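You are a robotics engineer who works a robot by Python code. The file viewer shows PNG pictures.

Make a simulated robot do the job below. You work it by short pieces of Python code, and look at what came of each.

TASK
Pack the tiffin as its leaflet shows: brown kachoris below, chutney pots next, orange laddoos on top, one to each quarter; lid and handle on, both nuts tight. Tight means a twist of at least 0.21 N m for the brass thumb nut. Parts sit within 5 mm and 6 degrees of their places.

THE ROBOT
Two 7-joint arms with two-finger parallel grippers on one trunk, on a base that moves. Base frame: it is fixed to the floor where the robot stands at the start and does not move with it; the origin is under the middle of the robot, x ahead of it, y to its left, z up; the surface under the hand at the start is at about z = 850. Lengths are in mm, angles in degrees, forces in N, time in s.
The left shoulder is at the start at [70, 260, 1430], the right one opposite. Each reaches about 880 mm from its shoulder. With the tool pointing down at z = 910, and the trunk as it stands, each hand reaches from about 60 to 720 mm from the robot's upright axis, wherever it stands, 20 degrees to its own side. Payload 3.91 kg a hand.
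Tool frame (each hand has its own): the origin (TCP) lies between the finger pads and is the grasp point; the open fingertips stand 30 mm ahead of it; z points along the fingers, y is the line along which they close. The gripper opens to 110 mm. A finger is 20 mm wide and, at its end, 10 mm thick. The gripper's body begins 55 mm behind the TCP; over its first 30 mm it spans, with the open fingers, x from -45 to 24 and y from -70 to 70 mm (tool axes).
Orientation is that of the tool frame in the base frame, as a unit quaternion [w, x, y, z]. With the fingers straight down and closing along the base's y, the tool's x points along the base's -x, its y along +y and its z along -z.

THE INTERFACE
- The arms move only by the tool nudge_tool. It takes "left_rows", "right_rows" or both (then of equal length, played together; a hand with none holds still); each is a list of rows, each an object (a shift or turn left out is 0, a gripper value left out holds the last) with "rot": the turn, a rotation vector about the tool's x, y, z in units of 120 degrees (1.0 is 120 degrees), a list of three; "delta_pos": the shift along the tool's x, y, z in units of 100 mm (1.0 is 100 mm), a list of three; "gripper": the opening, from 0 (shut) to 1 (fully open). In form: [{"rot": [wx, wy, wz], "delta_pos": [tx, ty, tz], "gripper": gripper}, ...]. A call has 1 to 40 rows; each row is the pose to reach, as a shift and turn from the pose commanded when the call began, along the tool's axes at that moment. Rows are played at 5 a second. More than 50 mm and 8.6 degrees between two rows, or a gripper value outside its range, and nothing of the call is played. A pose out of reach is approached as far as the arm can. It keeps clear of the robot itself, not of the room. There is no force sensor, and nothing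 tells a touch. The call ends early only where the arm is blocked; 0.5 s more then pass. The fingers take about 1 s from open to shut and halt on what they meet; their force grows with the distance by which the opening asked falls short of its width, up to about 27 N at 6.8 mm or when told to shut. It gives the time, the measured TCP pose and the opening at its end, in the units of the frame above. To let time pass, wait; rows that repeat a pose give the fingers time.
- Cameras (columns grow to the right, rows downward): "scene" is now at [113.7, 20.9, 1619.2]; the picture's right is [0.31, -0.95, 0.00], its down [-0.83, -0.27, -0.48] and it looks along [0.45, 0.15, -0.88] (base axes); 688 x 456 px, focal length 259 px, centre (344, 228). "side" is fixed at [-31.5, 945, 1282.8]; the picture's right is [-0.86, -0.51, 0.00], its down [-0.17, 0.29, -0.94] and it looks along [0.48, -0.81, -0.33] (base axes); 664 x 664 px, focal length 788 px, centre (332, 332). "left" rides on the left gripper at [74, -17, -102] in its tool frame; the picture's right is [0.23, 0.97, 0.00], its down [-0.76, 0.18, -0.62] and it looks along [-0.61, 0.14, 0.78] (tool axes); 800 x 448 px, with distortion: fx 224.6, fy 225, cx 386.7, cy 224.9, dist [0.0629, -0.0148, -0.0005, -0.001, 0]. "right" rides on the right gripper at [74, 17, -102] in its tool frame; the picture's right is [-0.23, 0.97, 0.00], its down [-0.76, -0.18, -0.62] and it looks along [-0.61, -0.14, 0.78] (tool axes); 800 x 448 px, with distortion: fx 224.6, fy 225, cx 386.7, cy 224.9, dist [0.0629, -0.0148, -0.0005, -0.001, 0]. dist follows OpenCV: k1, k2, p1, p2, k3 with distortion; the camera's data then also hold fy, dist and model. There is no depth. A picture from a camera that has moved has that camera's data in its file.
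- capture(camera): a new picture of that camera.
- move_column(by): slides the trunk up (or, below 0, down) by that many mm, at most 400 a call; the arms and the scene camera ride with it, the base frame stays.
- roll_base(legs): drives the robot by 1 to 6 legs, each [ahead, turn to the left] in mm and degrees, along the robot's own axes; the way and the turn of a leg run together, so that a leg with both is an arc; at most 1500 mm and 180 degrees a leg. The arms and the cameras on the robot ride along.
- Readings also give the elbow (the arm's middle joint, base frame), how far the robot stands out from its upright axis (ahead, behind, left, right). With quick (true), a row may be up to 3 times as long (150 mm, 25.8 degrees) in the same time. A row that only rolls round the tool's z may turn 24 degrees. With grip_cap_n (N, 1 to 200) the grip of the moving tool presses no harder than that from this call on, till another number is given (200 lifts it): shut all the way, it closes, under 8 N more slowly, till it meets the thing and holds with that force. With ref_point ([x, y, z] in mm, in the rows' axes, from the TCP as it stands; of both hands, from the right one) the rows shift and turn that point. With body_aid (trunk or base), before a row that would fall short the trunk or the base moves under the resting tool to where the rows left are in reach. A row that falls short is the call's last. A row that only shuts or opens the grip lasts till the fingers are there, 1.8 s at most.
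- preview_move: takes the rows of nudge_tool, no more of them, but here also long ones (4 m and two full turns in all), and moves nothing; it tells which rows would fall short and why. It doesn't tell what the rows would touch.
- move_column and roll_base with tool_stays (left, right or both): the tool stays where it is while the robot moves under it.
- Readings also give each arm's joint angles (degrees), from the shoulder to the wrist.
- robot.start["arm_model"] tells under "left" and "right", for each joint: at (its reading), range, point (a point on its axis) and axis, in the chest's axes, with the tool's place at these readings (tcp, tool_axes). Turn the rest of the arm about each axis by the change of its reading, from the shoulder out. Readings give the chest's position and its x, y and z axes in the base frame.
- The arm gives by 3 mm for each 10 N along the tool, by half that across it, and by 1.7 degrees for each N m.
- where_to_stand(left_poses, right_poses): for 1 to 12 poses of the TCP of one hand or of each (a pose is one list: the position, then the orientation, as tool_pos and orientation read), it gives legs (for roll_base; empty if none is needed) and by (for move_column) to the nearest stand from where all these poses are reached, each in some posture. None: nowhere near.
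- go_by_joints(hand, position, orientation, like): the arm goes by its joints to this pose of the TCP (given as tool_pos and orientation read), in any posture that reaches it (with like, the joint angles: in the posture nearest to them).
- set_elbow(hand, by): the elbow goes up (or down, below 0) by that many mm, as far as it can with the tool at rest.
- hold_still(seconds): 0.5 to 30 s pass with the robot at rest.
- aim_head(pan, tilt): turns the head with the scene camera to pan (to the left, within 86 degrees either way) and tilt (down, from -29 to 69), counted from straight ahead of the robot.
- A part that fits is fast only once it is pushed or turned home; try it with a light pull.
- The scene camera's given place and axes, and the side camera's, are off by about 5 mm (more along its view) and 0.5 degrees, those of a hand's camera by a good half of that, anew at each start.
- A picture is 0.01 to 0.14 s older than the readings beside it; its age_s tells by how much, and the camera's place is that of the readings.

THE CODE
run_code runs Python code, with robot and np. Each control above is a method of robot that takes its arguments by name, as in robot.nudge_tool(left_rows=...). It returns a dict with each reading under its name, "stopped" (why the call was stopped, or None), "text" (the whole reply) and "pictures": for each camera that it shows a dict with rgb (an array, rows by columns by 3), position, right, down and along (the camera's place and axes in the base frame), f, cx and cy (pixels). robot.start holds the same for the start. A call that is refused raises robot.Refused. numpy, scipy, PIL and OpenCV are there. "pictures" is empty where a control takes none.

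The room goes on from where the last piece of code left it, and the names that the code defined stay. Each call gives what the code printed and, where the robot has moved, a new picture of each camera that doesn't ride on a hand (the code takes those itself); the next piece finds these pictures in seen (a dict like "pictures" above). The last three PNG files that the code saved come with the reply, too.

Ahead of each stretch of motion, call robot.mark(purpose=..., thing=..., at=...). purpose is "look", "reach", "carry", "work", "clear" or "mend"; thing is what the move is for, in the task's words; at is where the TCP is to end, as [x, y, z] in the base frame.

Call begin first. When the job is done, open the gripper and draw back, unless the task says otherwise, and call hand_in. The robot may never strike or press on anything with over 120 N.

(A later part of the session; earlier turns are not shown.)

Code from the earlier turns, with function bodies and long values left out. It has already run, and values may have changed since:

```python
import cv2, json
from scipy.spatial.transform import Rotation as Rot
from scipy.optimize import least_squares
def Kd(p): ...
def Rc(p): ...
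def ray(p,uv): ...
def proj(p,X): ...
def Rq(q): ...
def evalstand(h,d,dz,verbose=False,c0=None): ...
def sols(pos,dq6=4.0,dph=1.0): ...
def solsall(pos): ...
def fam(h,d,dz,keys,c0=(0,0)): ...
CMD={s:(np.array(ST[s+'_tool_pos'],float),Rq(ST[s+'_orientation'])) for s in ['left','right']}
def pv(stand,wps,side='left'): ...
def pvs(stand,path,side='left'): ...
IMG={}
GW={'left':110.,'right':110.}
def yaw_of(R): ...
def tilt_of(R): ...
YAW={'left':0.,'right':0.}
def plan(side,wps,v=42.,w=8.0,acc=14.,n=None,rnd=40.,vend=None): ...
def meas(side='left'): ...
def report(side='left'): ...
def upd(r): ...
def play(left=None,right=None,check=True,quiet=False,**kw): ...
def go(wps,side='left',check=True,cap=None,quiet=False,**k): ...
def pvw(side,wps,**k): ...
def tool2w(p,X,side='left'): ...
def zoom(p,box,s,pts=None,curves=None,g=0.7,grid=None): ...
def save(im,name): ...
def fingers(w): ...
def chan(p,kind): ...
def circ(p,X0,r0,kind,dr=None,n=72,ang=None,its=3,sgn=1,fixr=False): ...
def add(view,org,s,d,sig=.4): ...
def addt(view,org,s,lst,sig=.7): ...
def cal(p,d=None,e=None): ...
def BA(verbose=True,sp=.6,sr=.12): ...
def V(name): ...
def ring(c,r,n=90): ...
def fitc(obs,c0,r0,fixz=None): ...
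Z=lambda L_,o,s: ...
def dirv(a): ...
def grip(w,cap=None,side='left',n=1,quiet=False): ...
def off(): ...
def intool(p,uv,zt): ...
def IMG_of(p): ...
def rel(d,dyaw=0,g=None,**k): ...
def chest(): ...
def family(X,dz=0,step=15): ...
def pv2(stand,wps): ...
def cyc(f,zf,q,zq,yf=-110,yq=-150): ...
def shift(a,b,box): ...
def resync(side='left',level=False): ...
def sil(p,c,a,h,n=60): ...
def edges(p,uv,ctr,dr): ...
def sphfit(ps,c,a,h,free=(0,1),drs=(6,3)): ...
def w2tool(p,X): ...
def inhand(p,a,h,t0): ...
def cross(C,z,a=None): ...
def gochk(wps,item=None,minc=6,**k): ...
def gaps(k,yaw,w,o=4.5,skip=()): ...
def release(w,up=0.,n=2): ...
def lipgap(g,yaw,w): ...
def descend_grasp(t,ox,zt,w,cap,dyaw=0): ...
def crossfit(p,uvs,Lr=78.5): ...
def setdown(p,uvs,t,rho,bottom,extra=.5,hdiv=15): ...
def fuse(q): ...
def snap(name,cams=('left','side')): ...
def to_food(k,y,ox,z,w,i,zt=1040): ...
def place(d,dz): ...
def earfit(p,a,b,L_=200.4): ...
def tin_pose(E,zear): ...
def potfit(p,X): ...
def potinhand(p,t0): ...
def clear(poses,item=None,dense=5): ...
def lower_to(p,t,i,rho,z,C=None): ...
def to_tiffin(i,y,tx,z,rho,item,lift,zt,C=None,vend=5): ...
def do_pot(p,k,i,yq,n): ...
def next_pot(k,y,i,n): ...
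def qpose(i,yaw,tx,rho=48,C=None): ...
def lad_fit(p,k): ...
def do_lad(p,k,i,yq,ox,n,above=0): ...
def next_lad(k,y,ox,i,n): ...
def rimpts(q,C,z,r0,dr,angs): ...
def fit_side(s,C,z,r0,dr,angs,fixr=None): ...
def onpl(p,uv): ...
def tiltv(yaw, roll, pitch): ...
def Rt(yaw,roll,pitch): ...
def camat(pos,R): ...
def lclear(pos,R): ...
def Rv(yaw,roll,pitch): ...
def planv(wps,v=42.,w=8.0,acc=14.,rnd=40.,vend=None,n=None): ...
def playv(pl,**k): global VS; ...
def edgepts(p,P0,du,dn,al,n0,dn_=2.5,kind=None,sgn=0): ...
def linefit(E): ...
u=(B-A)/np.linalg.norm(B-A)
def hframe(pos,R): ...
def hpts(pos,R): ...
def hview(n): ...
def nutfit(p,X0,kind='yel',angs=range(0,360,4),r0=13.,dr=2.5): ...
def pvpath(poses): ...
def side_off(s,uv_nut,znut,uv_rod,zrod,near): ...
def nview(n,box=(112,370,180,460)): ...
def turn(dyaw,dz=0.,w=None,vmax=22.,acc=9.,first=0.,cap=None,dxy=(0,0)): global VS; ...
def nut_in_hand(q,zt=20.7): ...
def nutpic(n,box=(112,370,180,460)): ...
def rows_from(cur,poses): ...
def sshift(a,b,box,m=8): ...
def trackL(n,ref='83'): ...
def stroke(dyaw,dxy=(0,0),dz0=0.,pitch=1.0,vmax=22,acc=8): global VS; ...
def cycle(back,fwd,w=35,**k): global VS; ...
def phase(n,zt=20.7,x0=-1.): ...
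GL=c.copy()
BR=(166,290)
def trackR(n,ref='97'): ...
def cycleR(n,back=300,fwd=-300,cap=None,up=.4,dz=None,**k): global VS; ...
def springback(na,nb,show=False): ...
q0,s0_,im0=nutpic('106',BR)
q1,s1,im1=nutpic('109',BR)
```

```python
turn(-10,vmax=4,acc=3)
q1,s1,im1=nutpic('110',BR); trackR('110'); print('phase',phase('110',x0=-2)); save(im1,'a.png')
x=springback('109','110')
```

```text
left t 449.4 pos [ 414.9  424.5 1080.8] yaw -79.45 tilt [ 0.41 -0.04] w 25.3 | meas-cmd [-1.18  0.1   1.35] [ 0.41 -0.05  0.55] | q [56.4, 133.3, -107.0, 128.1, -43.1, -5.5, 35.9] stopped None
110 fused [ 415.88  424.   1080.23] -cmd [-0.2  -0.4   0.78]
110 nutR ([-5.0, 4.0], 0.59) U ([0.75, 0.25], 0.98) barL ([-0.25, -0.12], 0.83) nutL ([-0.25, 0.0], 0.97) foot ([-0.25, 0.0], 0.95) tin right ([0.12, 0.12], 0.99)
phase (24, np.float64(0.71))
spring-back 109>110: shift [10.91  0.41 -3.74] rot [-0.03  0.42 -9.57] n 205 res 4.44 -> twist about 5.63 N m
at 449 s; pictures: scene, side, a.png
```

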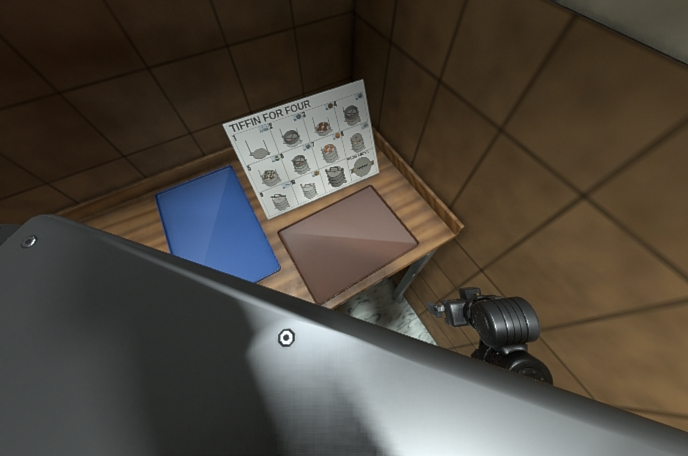

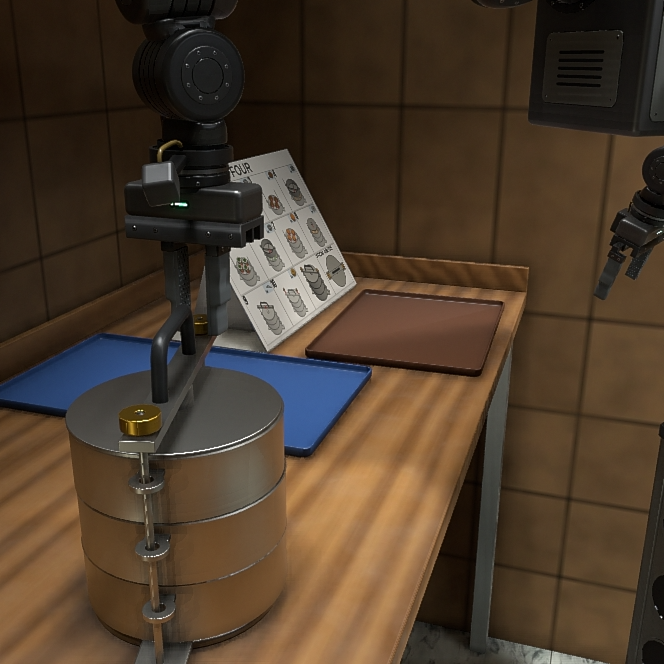

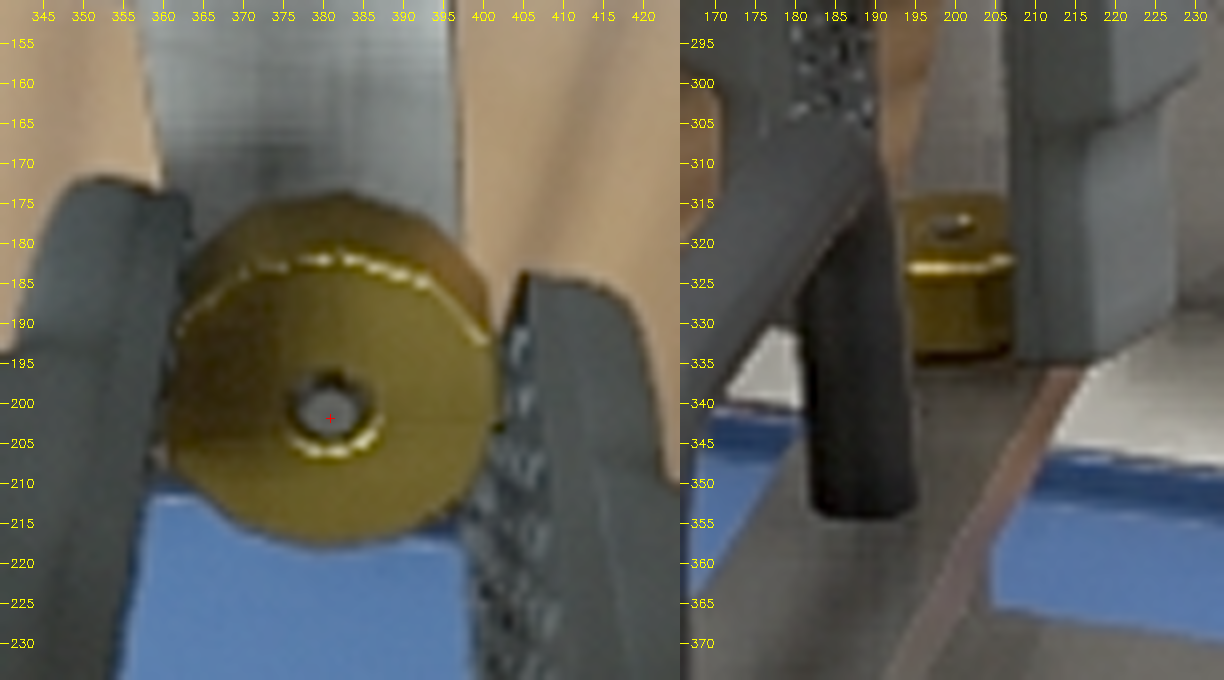

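```python
turn(-14,vmax=5,acc=3)
q1,s1,im1=nutpic('111',BR); trackR('111'); print('phase',phase('111',x0=-2)); save(im1,'a.png')
print('fused lag',[(n,round((yaw_of(Rq(IMG[n+'_left']['st']['left_orientation']))-yaw_of(IMG[n+'_left']['cmd'][1])+180)%360-180,2)) for n in ('98','99','100','101s','101','102s','102','103s','103','104','105','106','107','109','110','111')])
```

```text
left t 450.7 pos [ 414.9  424.6 1080.8] yaw -93.00 tilt [ 0.16 -0.17] w 25.3 | meas-cmd [-1.18  0.2   1.35] [ 0.16 -0.17  1.  ] | q [55.7, 133.2, -107.1, 127.9, -42.2, -5.2, 22.1] stopped None
111 fused [ 415.    423.61 1080.85] -cmd [-1.08 -0.79  1.4 ]
111 nutR ([-5.0, 4.0], 0.67) U ([0.62, 0.25], 0.99) barL ([-0.5, -0.12], 0.81) nutL ([-0.38, 0.0], 0.97) foot ([-0.25, 0.0], 0.95) tin right ([0.12, 0.12], 0.99)
phase (25, np.float64(0.73))
fused lag [('98', 0.13), ('99', 0.16), ('100', 0.12), ('101s', 0.34), ('101', -0.32), ('102s', 0.11), ('102', 0.02), ('103s', 0.13), ('103', -0.02), ('104', 0.4), ('105', 0.3), ('106', 0.29), ('107', 0.18), ('109', 0.1), ('110', 0.59), ('111', 1.01)]
at 451 s; pictures: scene, side, a.png
```

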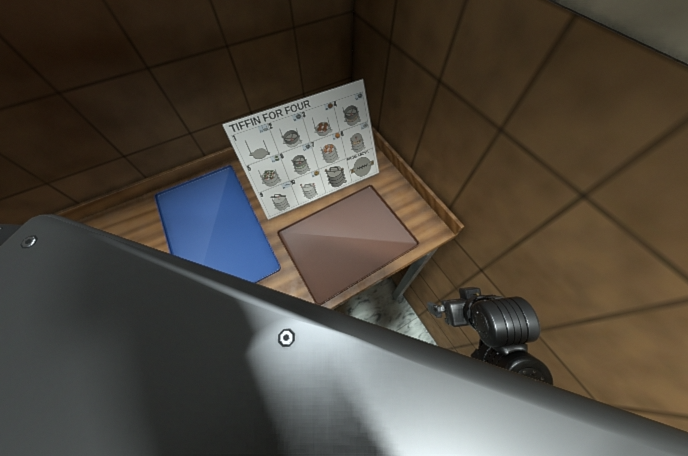

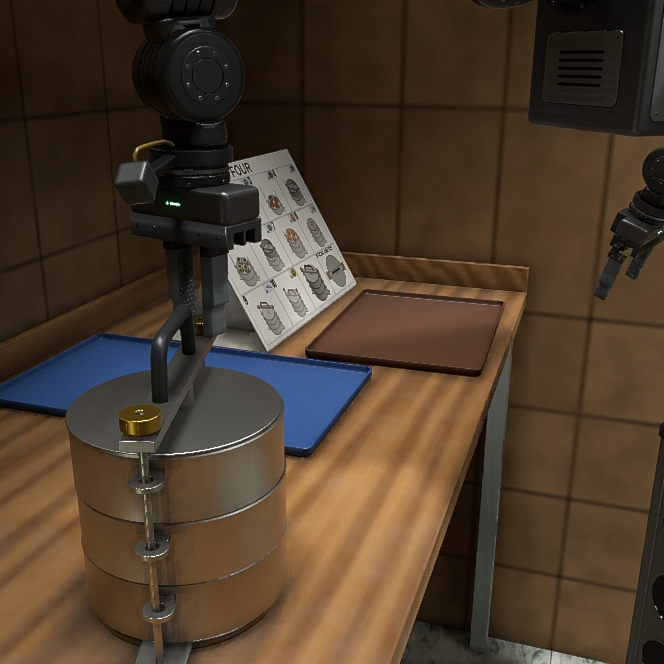

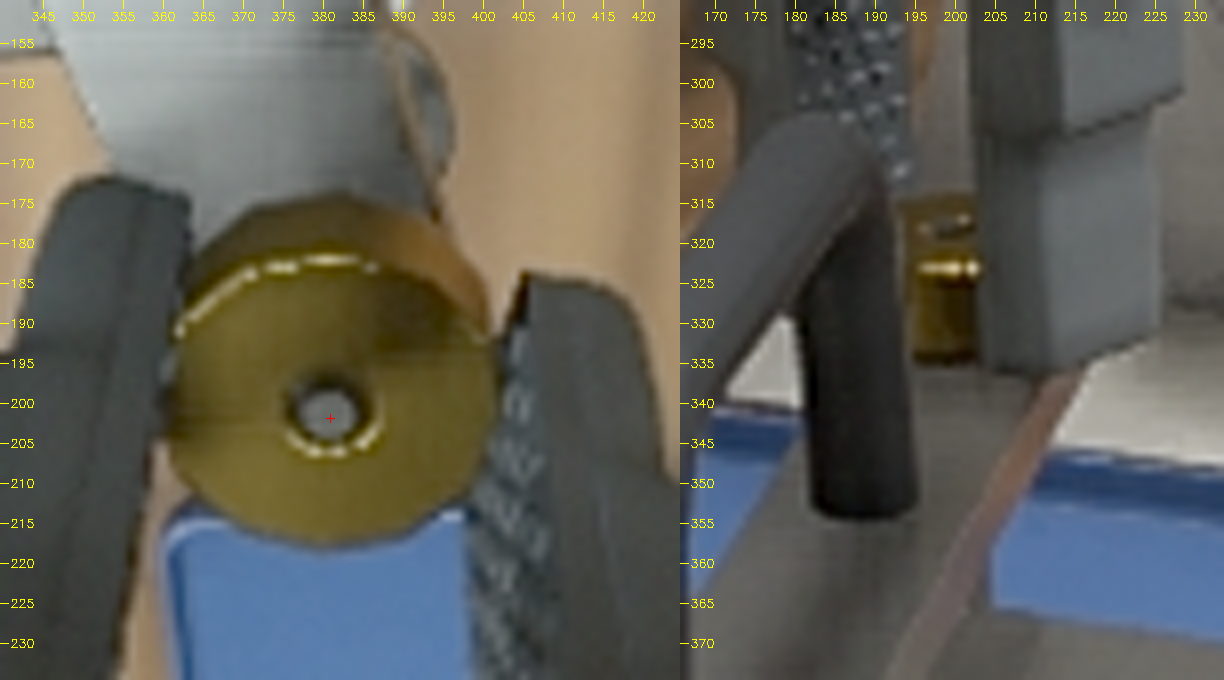

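```python
c=CMD['left'][0].copy(); robot.mark(purpose='clear',thing='second brass thumb nut',at=[c[0],c[1],1138])
release(38); VS=[YAW['left'],0,0]; snap('112',('left',)); springback('111','112'); print('phase',phase('112',x0=-2))
c=CMD['left'][0].copy(); g=GL+[.2,.2,1.2]
W=[(c[0],c[1],1142,-88,38),(g[0],g[1],1142,-36,38),(*g,-30,38)]
pl=planv(W,rnd=[22,22],v=40,acc=9,vend=4,w=7.5)
Upts=np.array([np.r_[np.array([368,511.])+s_*dirv(119.3)[:2],z_] for s_,z_ in [(s_,1093) for s_ in range(-44,45,4)]+[(sg*s_,z_) for sg in (1,-1) for s_,z_ in [(49,1089),(52,1080),(53.5,1065),(55.5,1047)]]])
def uclear(pl):
    P=[(CMD['left'][0],CMD['left'][1],GW['left'])]+[a_[:3] for a_ in pl]; best=1e9
    for i in range(len(P)-1):
        for t in (.25,.5,.75,1):
            pos=P[i][0]*(1-t)+P[i+1][0]*t; X=(Upts-pos)@P[i+1][1]; w=P[i][2]
            for sg in (1,-1):
                bb=np.array([(-11,11),sorted((sg*w/2,sg*(w/2+15))),(-55,30)]); best=min(best,np.linalg.norm(np.maximum(0,np.maximum(bb[:,0]-X,X-bb[:,1])),axis=1).min())
    return best
print(len(pl),uclear(pl)); assert uclear(pl)>9
robot.mark(purpose='reach',thing='first brass thumb nut',at=list(g))
playv(pl)
q1,s1,im1=nutpic('113'); save(im1,'a.png'); trackL('113','92'); print('phase',phase('113',x0=-2))
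```

```text
left t 451.2 pos [ 414.8  424.1 1080.6] yaw -93.97 tilt [ 0.32 -0.01] w 38.4 | meas-cmd [-1.28 -0.3   1.15] [ 0.32 -0.01  0.03] | q [55.7, 133.1, -107.1, 128.1, -42.1, -5.3, 21.2] stopped None
112 fused [ 415.22  423.83 1080.2 ] -cmd [-0.86 -0.57  0.75]
spring-back 111>112: shift [-0.86  0.16  0.84] rot [-0.03 -0.03 -0.99] n 273 res 0.23 -> twist about 0.58 N m
phase (26, np.float64(0.44))
17 23.30355646812836
left t 455.0 pos [ 318.5  598.7 1081.6] yaw -30.02 tilt [-0.14 -0.08] w 38.4 | meas-cmd [-2.   -1.35  1.95] [-0.14 -0.08 -0.02] | q [57.3, 140.6, -126.8, 98.3, -29.3, 17.5, 55.1] stopped None
113 fused [ 319.21  598.37 1081.81] -cmd [-1.29 -1.68  2.16]
113 nut ([-0.5, 0.0], 0.78) bar ([-0.62, -0.12], 0.58) ear ([-0.38, 0.12], 0.84) foot ([-0.38, 0.0], 0.94) tin right ([0.38, 0.12], 0.97)
phase (21, np.float64(0.36))
at 455 s; pictures: scene, side, a.png
```

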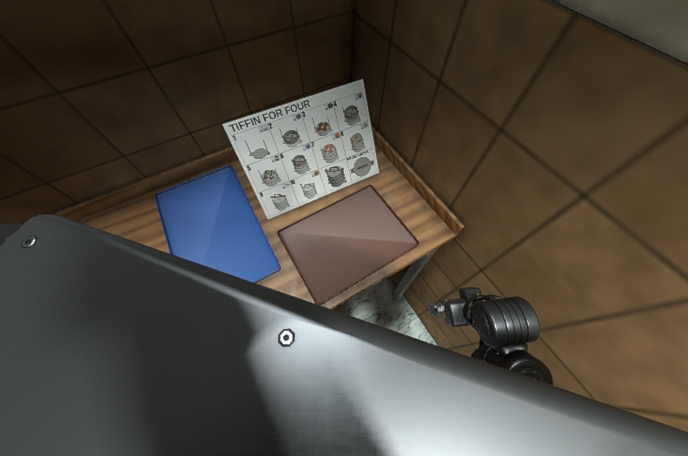

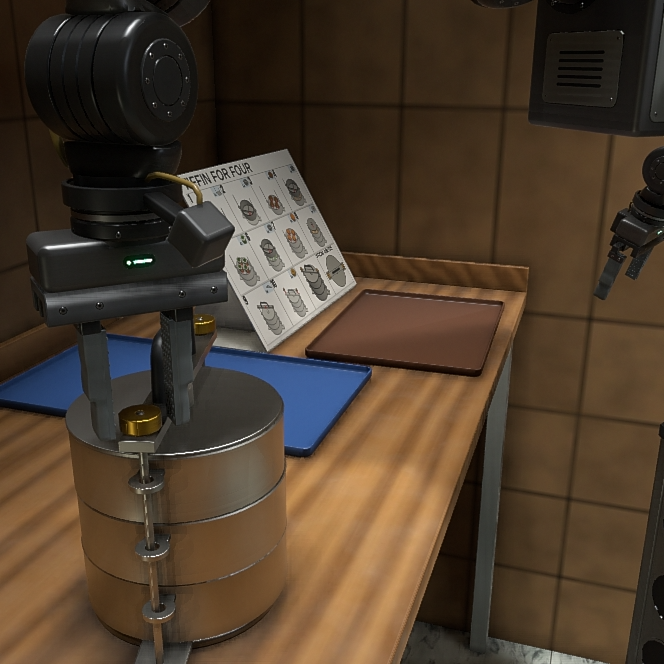

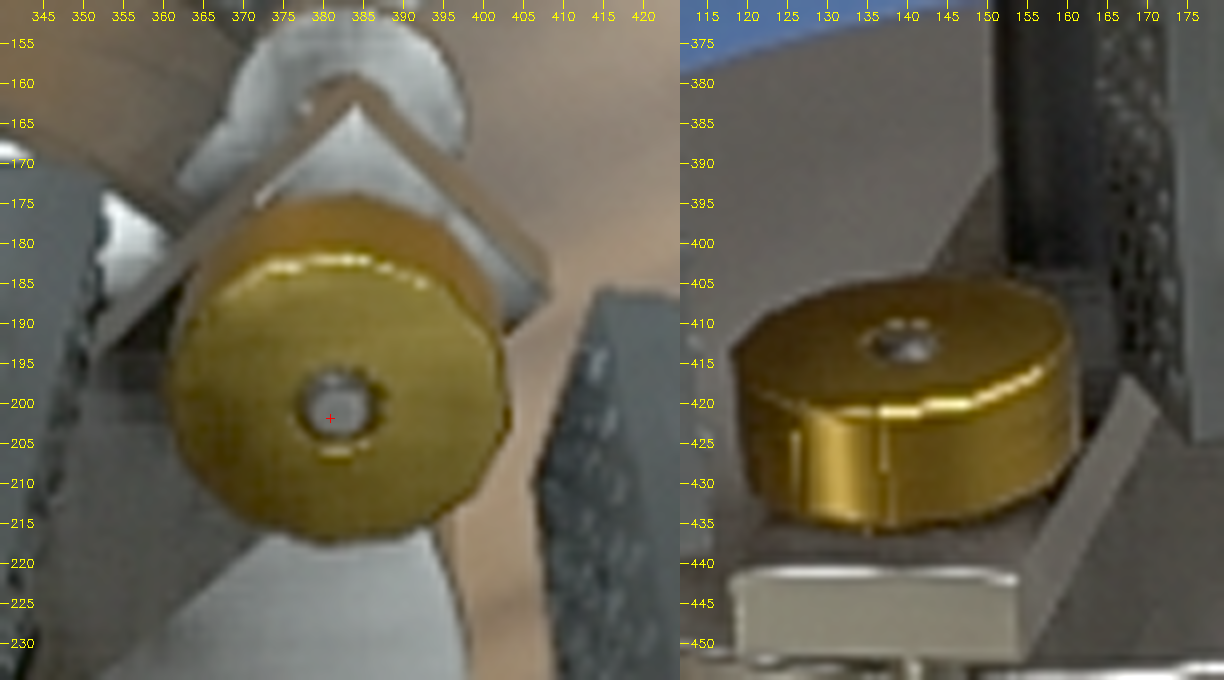

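```python
robot.mark(purpose='work',thing='tighten the first nut',at=[320,599,1079])
c,R=CMD['left']; play(left=[(c+.6*dirv(60)+1.0*dirv(-30)+[0,0,-2.0],R,31,YAW['left'])],quiet=True,check=False)
grip(0,cap=200); VS=[YAW['left'],0,0]
def lag(n): return round((yaw_of(Rq(IMG[n+'_left']['st']['left_orientation']))-yaw_of(IMG[n+'_left']['cmd'][1])+180)%360-180,2)
q0,s0_,im0=nutpic('114'); print('phase',phase('114',x0=-2),'lag',lag('114'))
turn(-16,vmax=6,acc=3)
q1,s1,im1=nutpic('115'); trackL('115','113'); print('phase',phase('115',x0=-2),'lag',lag('115')); save(np.vstack([im0,im1]),'a.png')
```

```text
left t 456.6 pos [ 320.2  598.9 1079.3] yaw -30.02 tilt [-0.14 -0.08] w 27.0 | meas-cmd [-1.47 -1.17  1.65] [-0.14 -0.08 -0.02] | q [57.5, 140.3, -126.9, 98.0, -29.3, 17.5, 55.1] stopped None
114 fused [ 320.76  598.56 1079.68] -cmd [-0.9  -1.51  2.03]
phase (21, np.float64(0.39)) lag -0.06
left t 457.9 pos [ 320.2  598.5 1079.1] yaw -45.54 tilt [ 0.02 -0.26] w 25.1 | meas-cmd [-1.47 -1.57  1.45] [ 0.02 -0.26  0.46] | q [55.5, 139.3, -128.5, 98.4, -25.7, 17.8, 41.2] stopped None
115 fused [ 321.09  598.18 1079.41] -cmd [-0.57 -1.89  1.76]
115 nut ([0.0, 0.0], 0.96) bar ([-0.38, 0.0], 0.97) ear ([0.0, 0.0], 0.95) foot ([0.0, 0.0], 0.98) tin right ([0.0, 0.0], 1.0)
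phase (9, np.float64(0.29)) lag 0.48
at 458 s; pictures: scene, side, a.png
```

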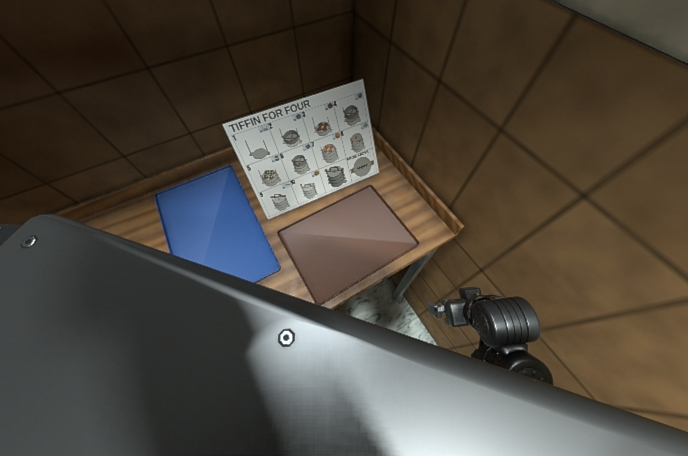

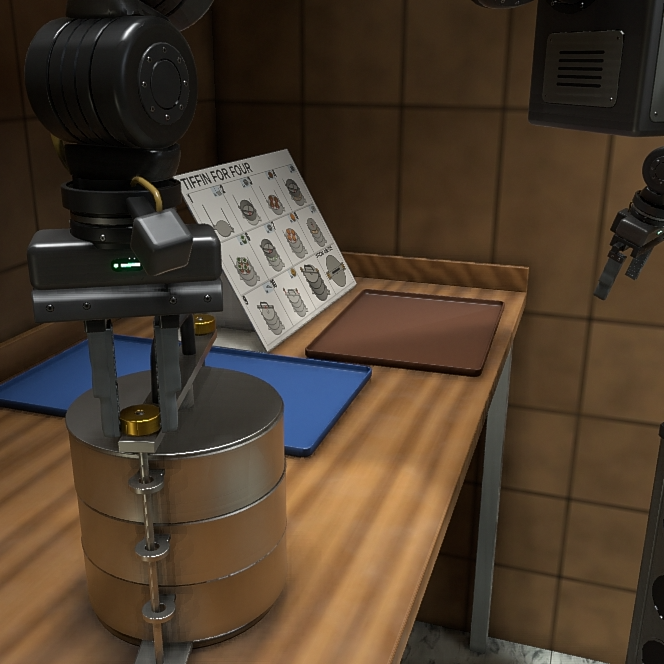

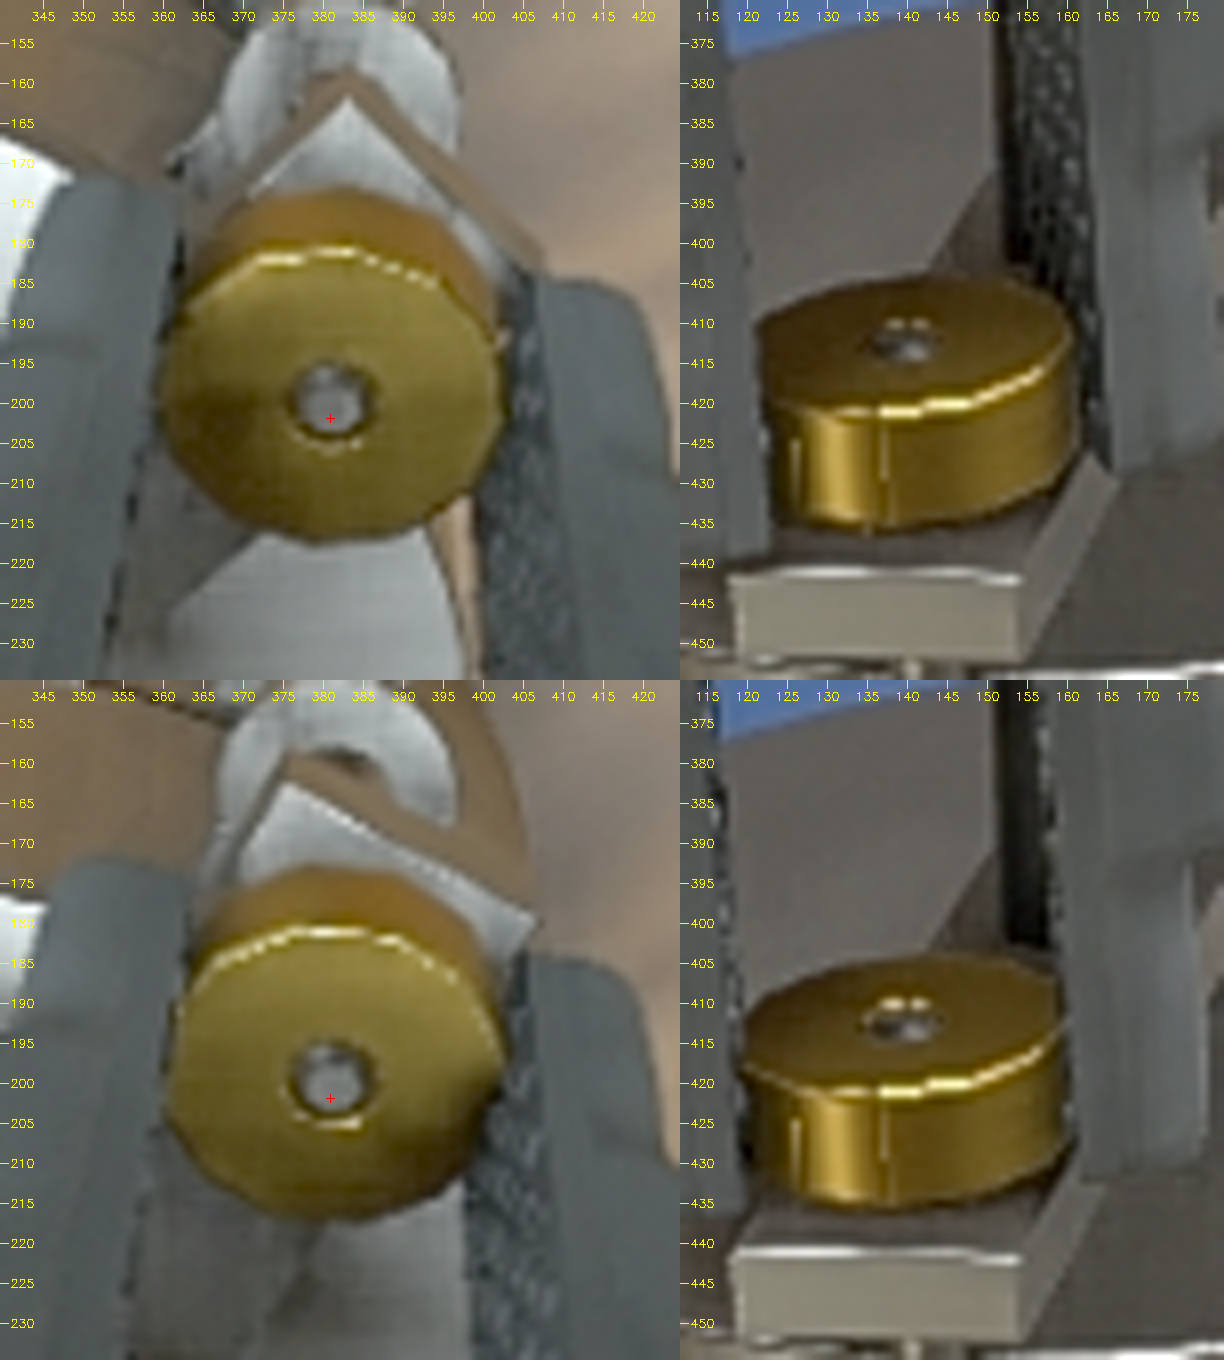

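```python
turn(-10,vmax=4,acc=3)
q1,s1,im1=nutpic('116'); trackL('116','113'); print('phase',phase('116',x0=-2),'lag',lag('116')); save(im1,'a.png')
```

```text
left t 459.2 pos [ 320.   598.8 1079.1] yaw -55.28 tilt [0.05 0.1 ] w 25.4 | meas-cmd [-1.67 -1.27  1.45] [0.05 0.1  0.72] | q [54.1, 138.3, -129.4, 98.5, -23.6, 18.1, 32.5] stopped None
116 fused [ 320.92  598.18 1079.17] -cmd [-0.75 -1.89  1.52]
116 nut ([-0.12, 0.0], 0.89) bar ([-0.62, 0.0], 0.97) ear ([-0.12, 0.0], 0.94) foot ([-0.12, 0.0], 0.97) tin right ([0.0, 0.0], 1.0)
phase (5, np.float64(0.77)) lag 0.7
at 459 s; pictures: scene, side, a.png
```

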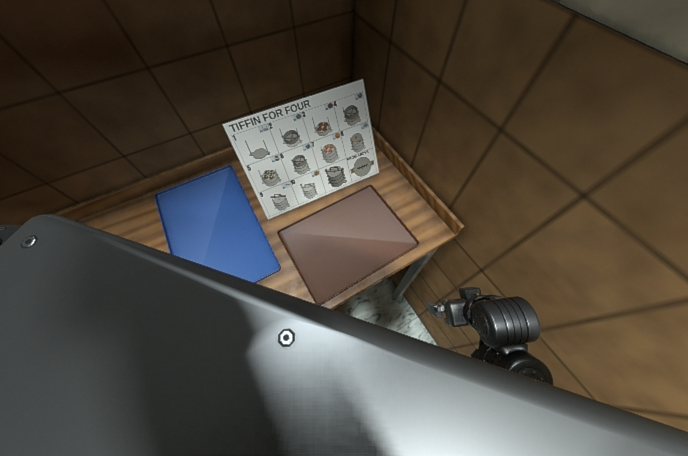

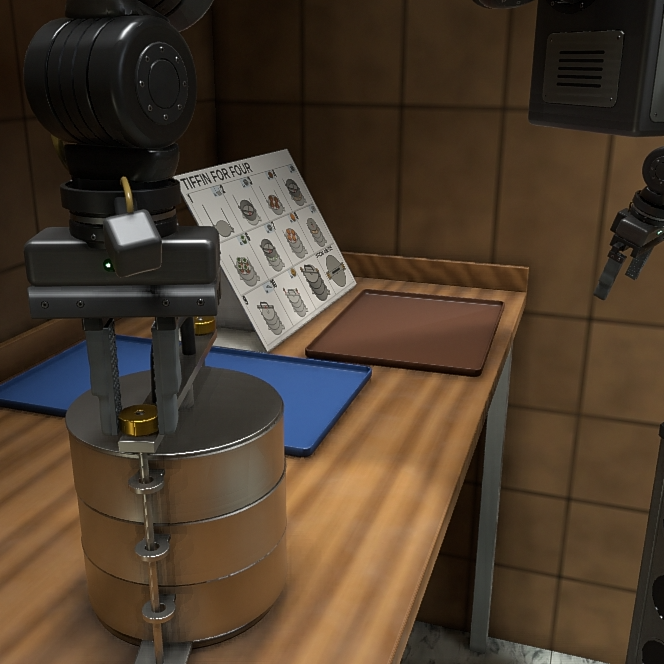

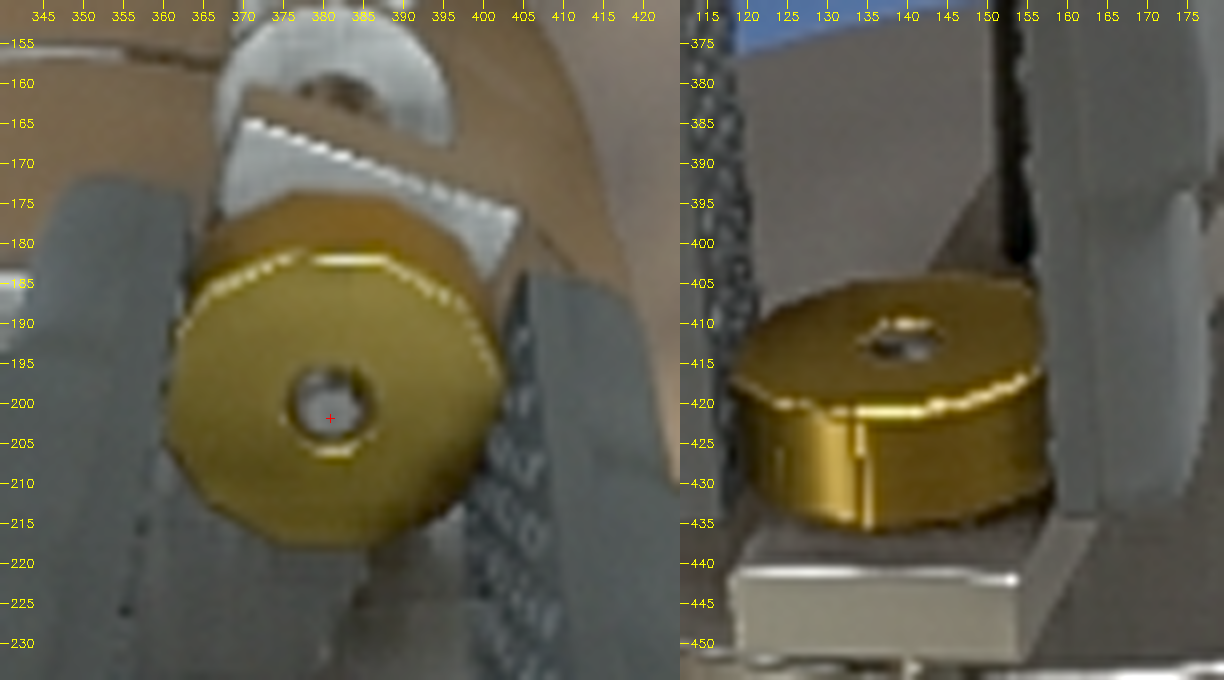

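```python
turn(-7,vmax=4,acc=3)
q1,s1,im1=nutpic('117'); trackL('117','113'); print('lag',lag('117'))
c=CMD['left'][0].copy(); robot.mark(purpose='clear',thing='first brass thumb nut',at=[c[0],c[1],1150])
release(38); VS=[YAW['left'],0,0]
q2,s2,im2=nutpic('118'); springback('117','118'); trackL('118','113'); print('lag',lag('118')); save(np.vstack([im1,im2]),'a.png')
save(zoom(s2,(50,280,310,664),3.5,g=.6),'b.png')
```

```text
left t 460.3 pos [ 320.   598.8 1079.1] yaw -61.85 tilt [0.16 0.04] w 25.4 | meas-cmd [-1.67 -1.27  1.45] [0.16 0.04 1.15] | q [53.2, 137.8, -130.1, 98.6, -22.0, 18.3, 26.5] stopped None
117 fused [ 320.08  598.32 1079.1 ] -cmd [-1.58 -1.75  1.45]
117 nut ([-0.25, 0.0], 0.85) bar ([-0.5, 0.0], 0.94) ear ([-0.12, 0.0], 0.92) foot ([-0.12, 0.0], 0.97) tin right ([0.0, 0.0], 1.0)
lag 1.12
left t 461.0 pos [ 320.1  598.9 1078.9] yaw -62.93 tilt [0.16 0.04] w 38.3 | meas-cmd [-1.57 -1.17  1.25] [0.16 0.04 0.07] | q [53.1, 137.7, -130.2, 98.6, -21.8, 18.4, 25.6] stopped None
118 fused [ 320.9   598.39 1079.55] -cmd [-0.76 -1.68  1.9 ]
spring-back 117>118: shift [ 0.16  0.05 -0.11] rot [-0.02  0.01 -1.1 ] n 200 res 0.09 -> twist about 0.65 N m
118 nut ([-0.25, 0.0], 0.84) bar ([-0.5, 0.0], 0.93) ear ([-0.12, 0.0], 0.92) foot ([-0.12, 0.0], 0.96) tin right ([0.0, 0.0], 1.0)
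lag 0.07
at 461 s; pictures: scene, side, a.png, b.png
```

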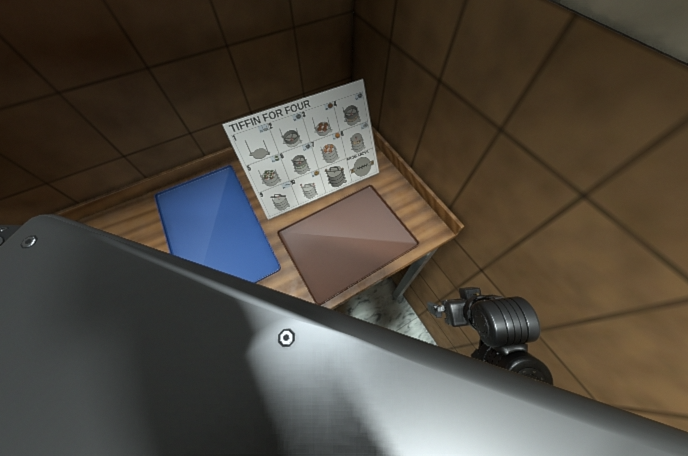

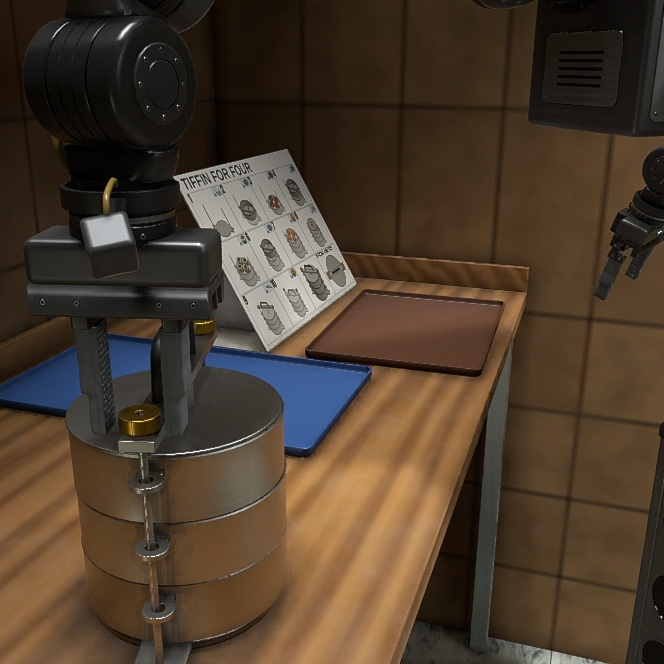

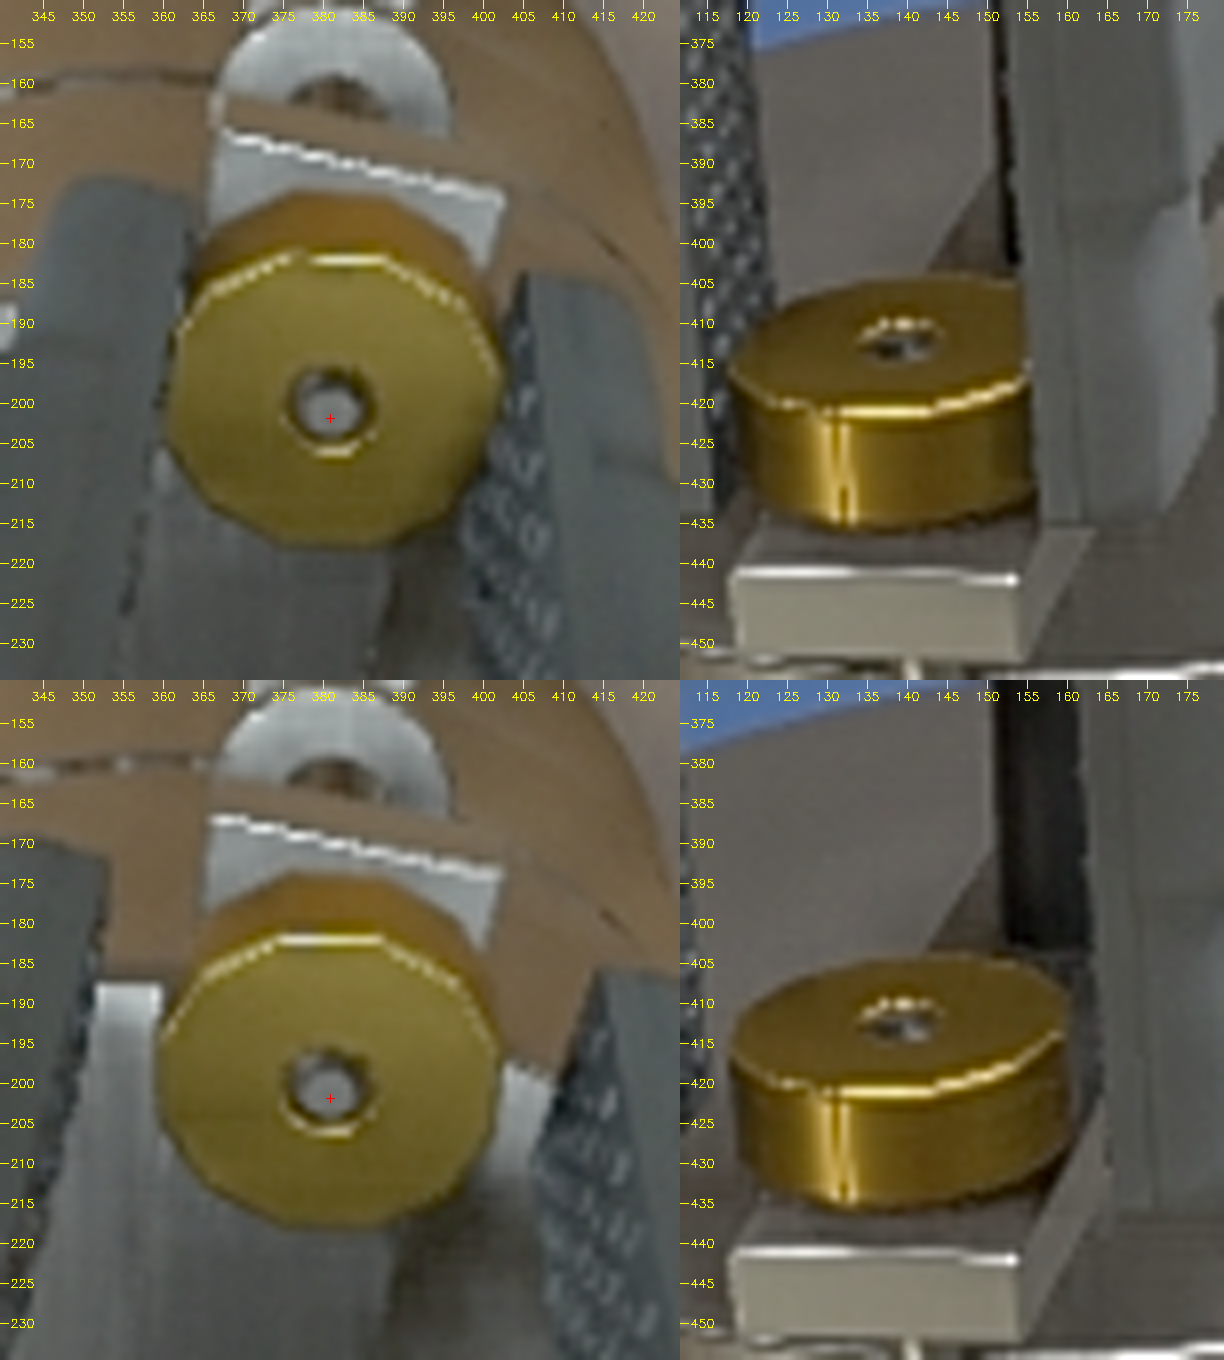

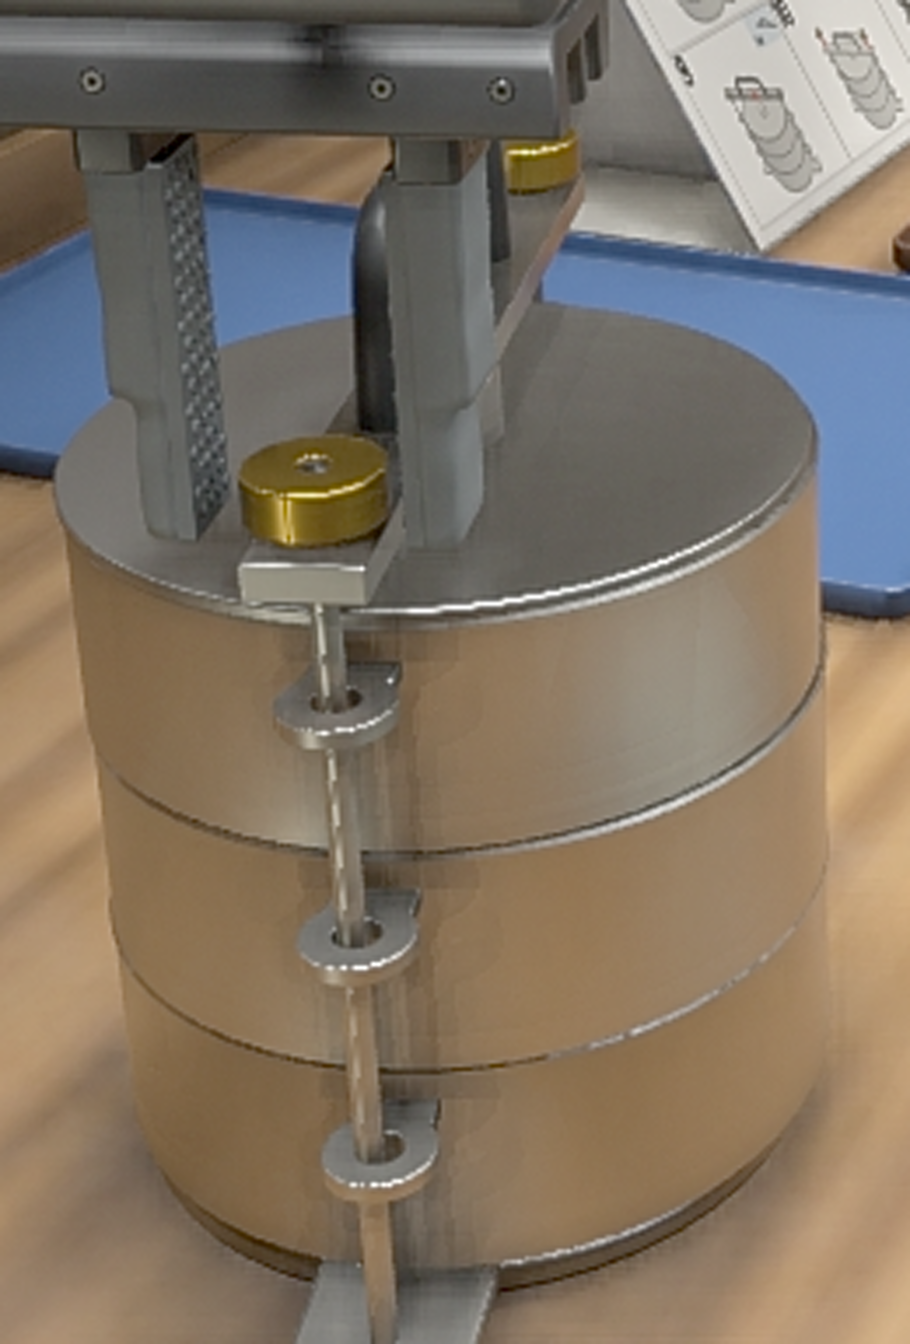

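```python
c=CMD['left'][0].copy()
W=[(c[0],c[1],1160,-63,42),(560,580,1180,-63,110)]
pl=planv(W,rnd=[30],v=40,acc=9,vend=7); print(len(pl),uclear(pl)); assert uclear(pl)>9
robot.mark(purpose='clear',thing='packed tiffin',at=[560,580,1180])
playv(pl); snap('119'); s=V('119_side'); trackL('119','118')
save(zoom(s,(50,285,310,664),3.5,g=.6),'a.png'); save(zoom(V('119_left'),(0,0,800,448),1.6,g=.7),'b.png')
print('nut R vs just tightened',sshift(IMG['113_side'],IMG['119_side'],(197,316,216,336),4))
```

```text
13 38.29233711861226
left t 463.9 pos [ 559.6  577.9 1181.3] yaw -62.93 tilt [0. 0.] w 108.4 | meas-cmd [-0.4 -2.1  1.3] [0.   0.   0.07] | q [25.5, 125.2, -88.3, 83.9, -34.2, 36.5, 42.4] stopped None
119 fused [ 559.67  578.37 1180.87] -cmd [-0.33 -1.63  0.87]
119 nut ([0.0, 0.0], 0.92) bar ([0.12, 0.0], 0.91) ear ([0.0, 0.0], 1.0) foot ([0.0, 0.0], 1.0) tin right ([0.12, -0.12], 0.97)
nut R vs just tightened ([0.25, 0.0], 0.96)
at 464 s; pictures: scene, side, a.png, b.png
```

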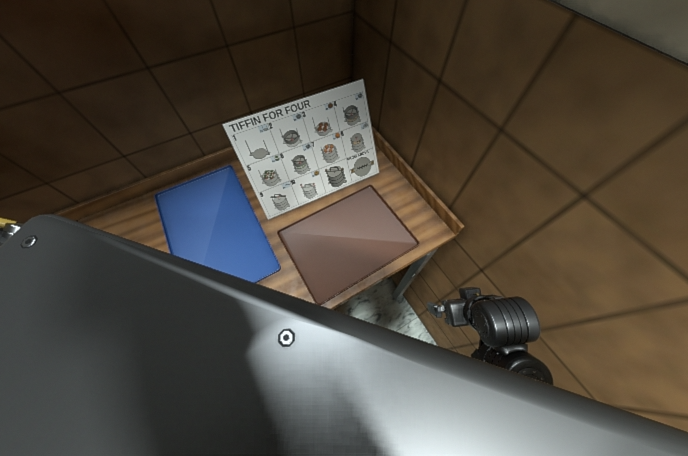

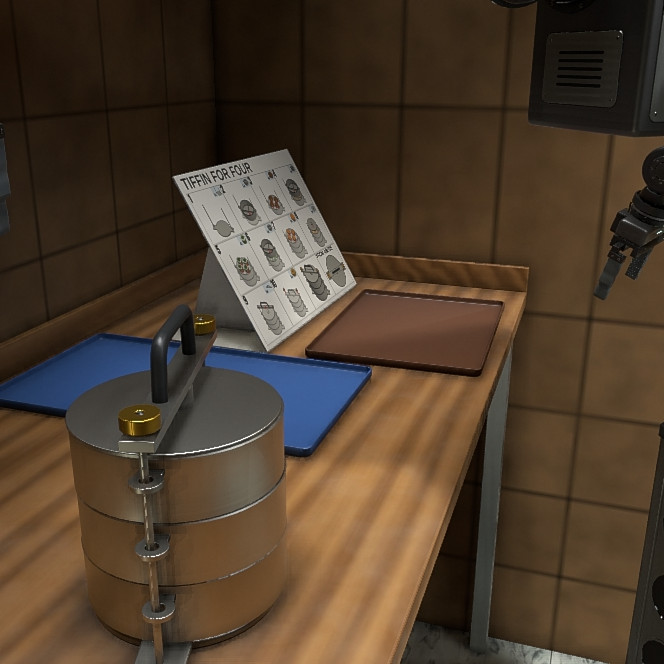

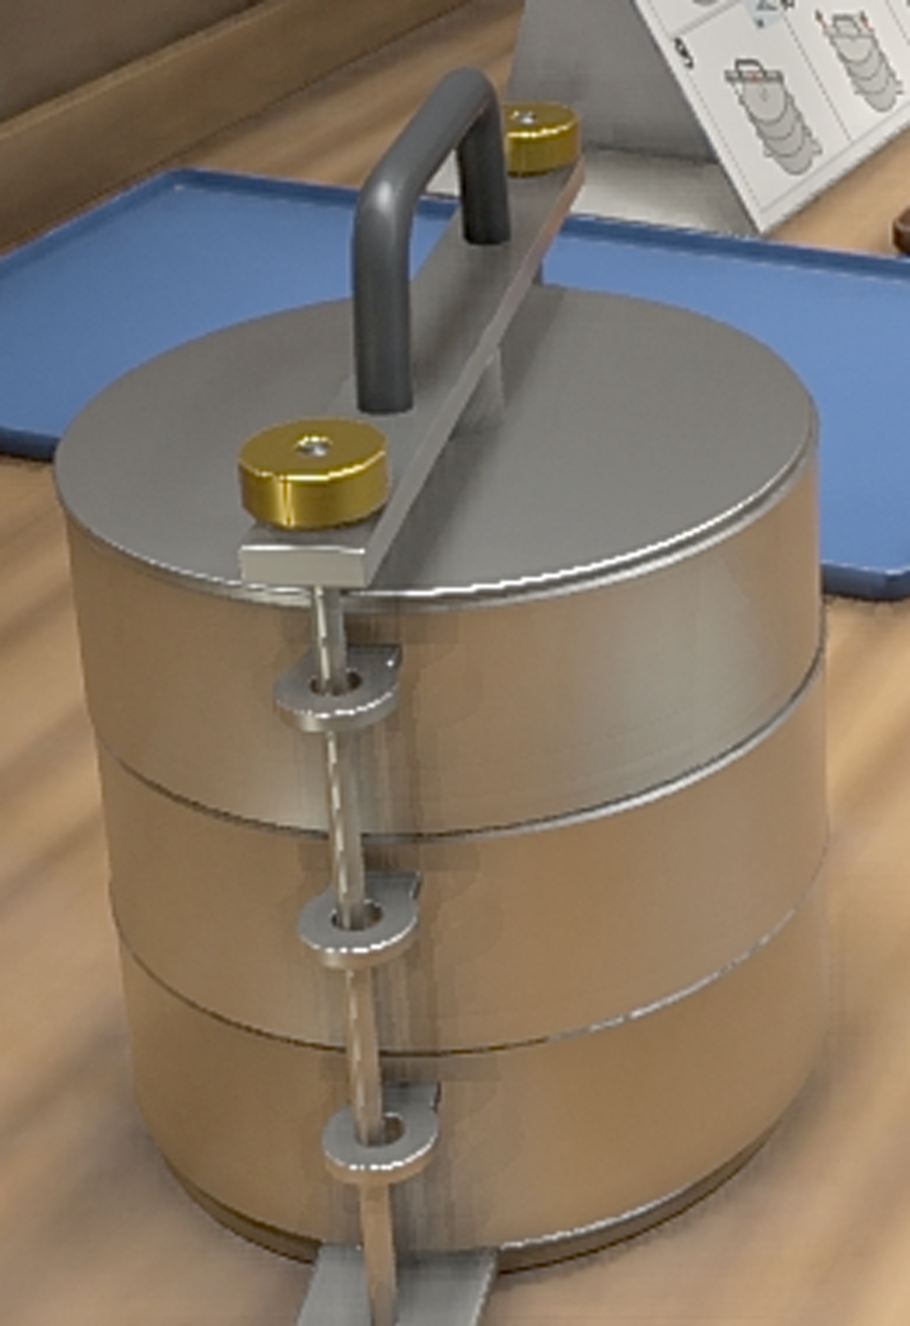

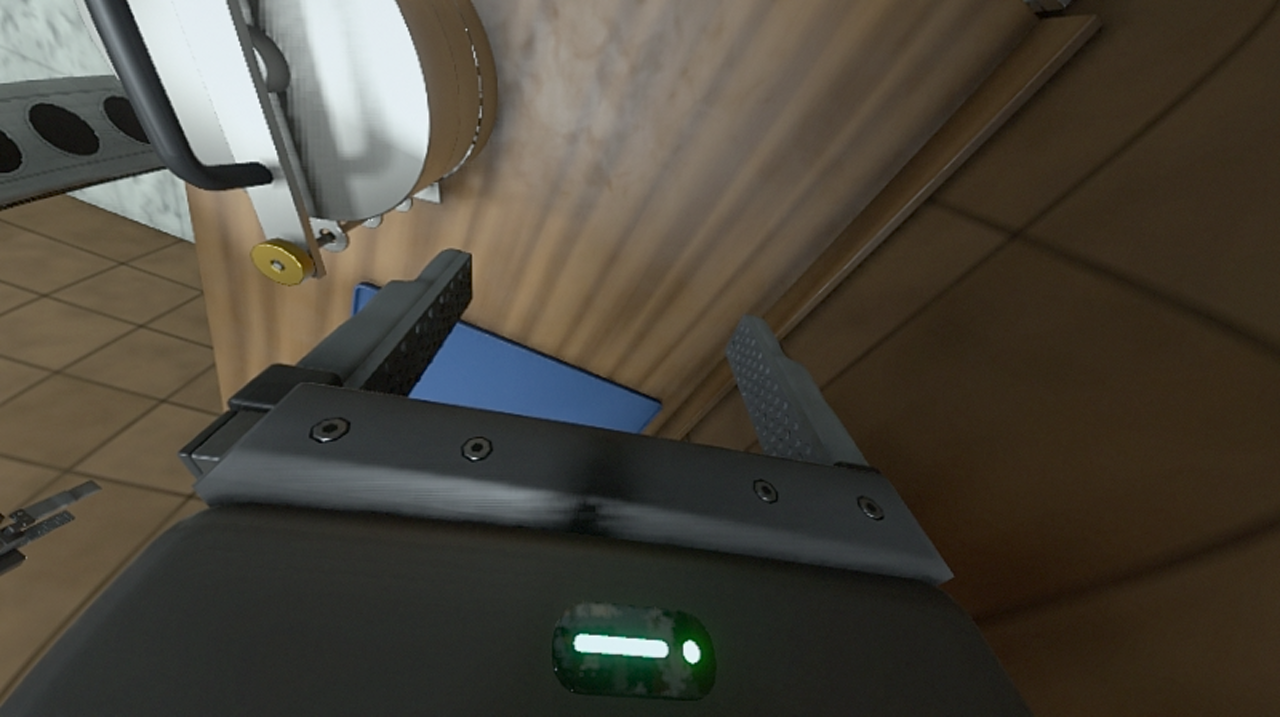

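Request:
hand_in()

```text
Handed in.
```

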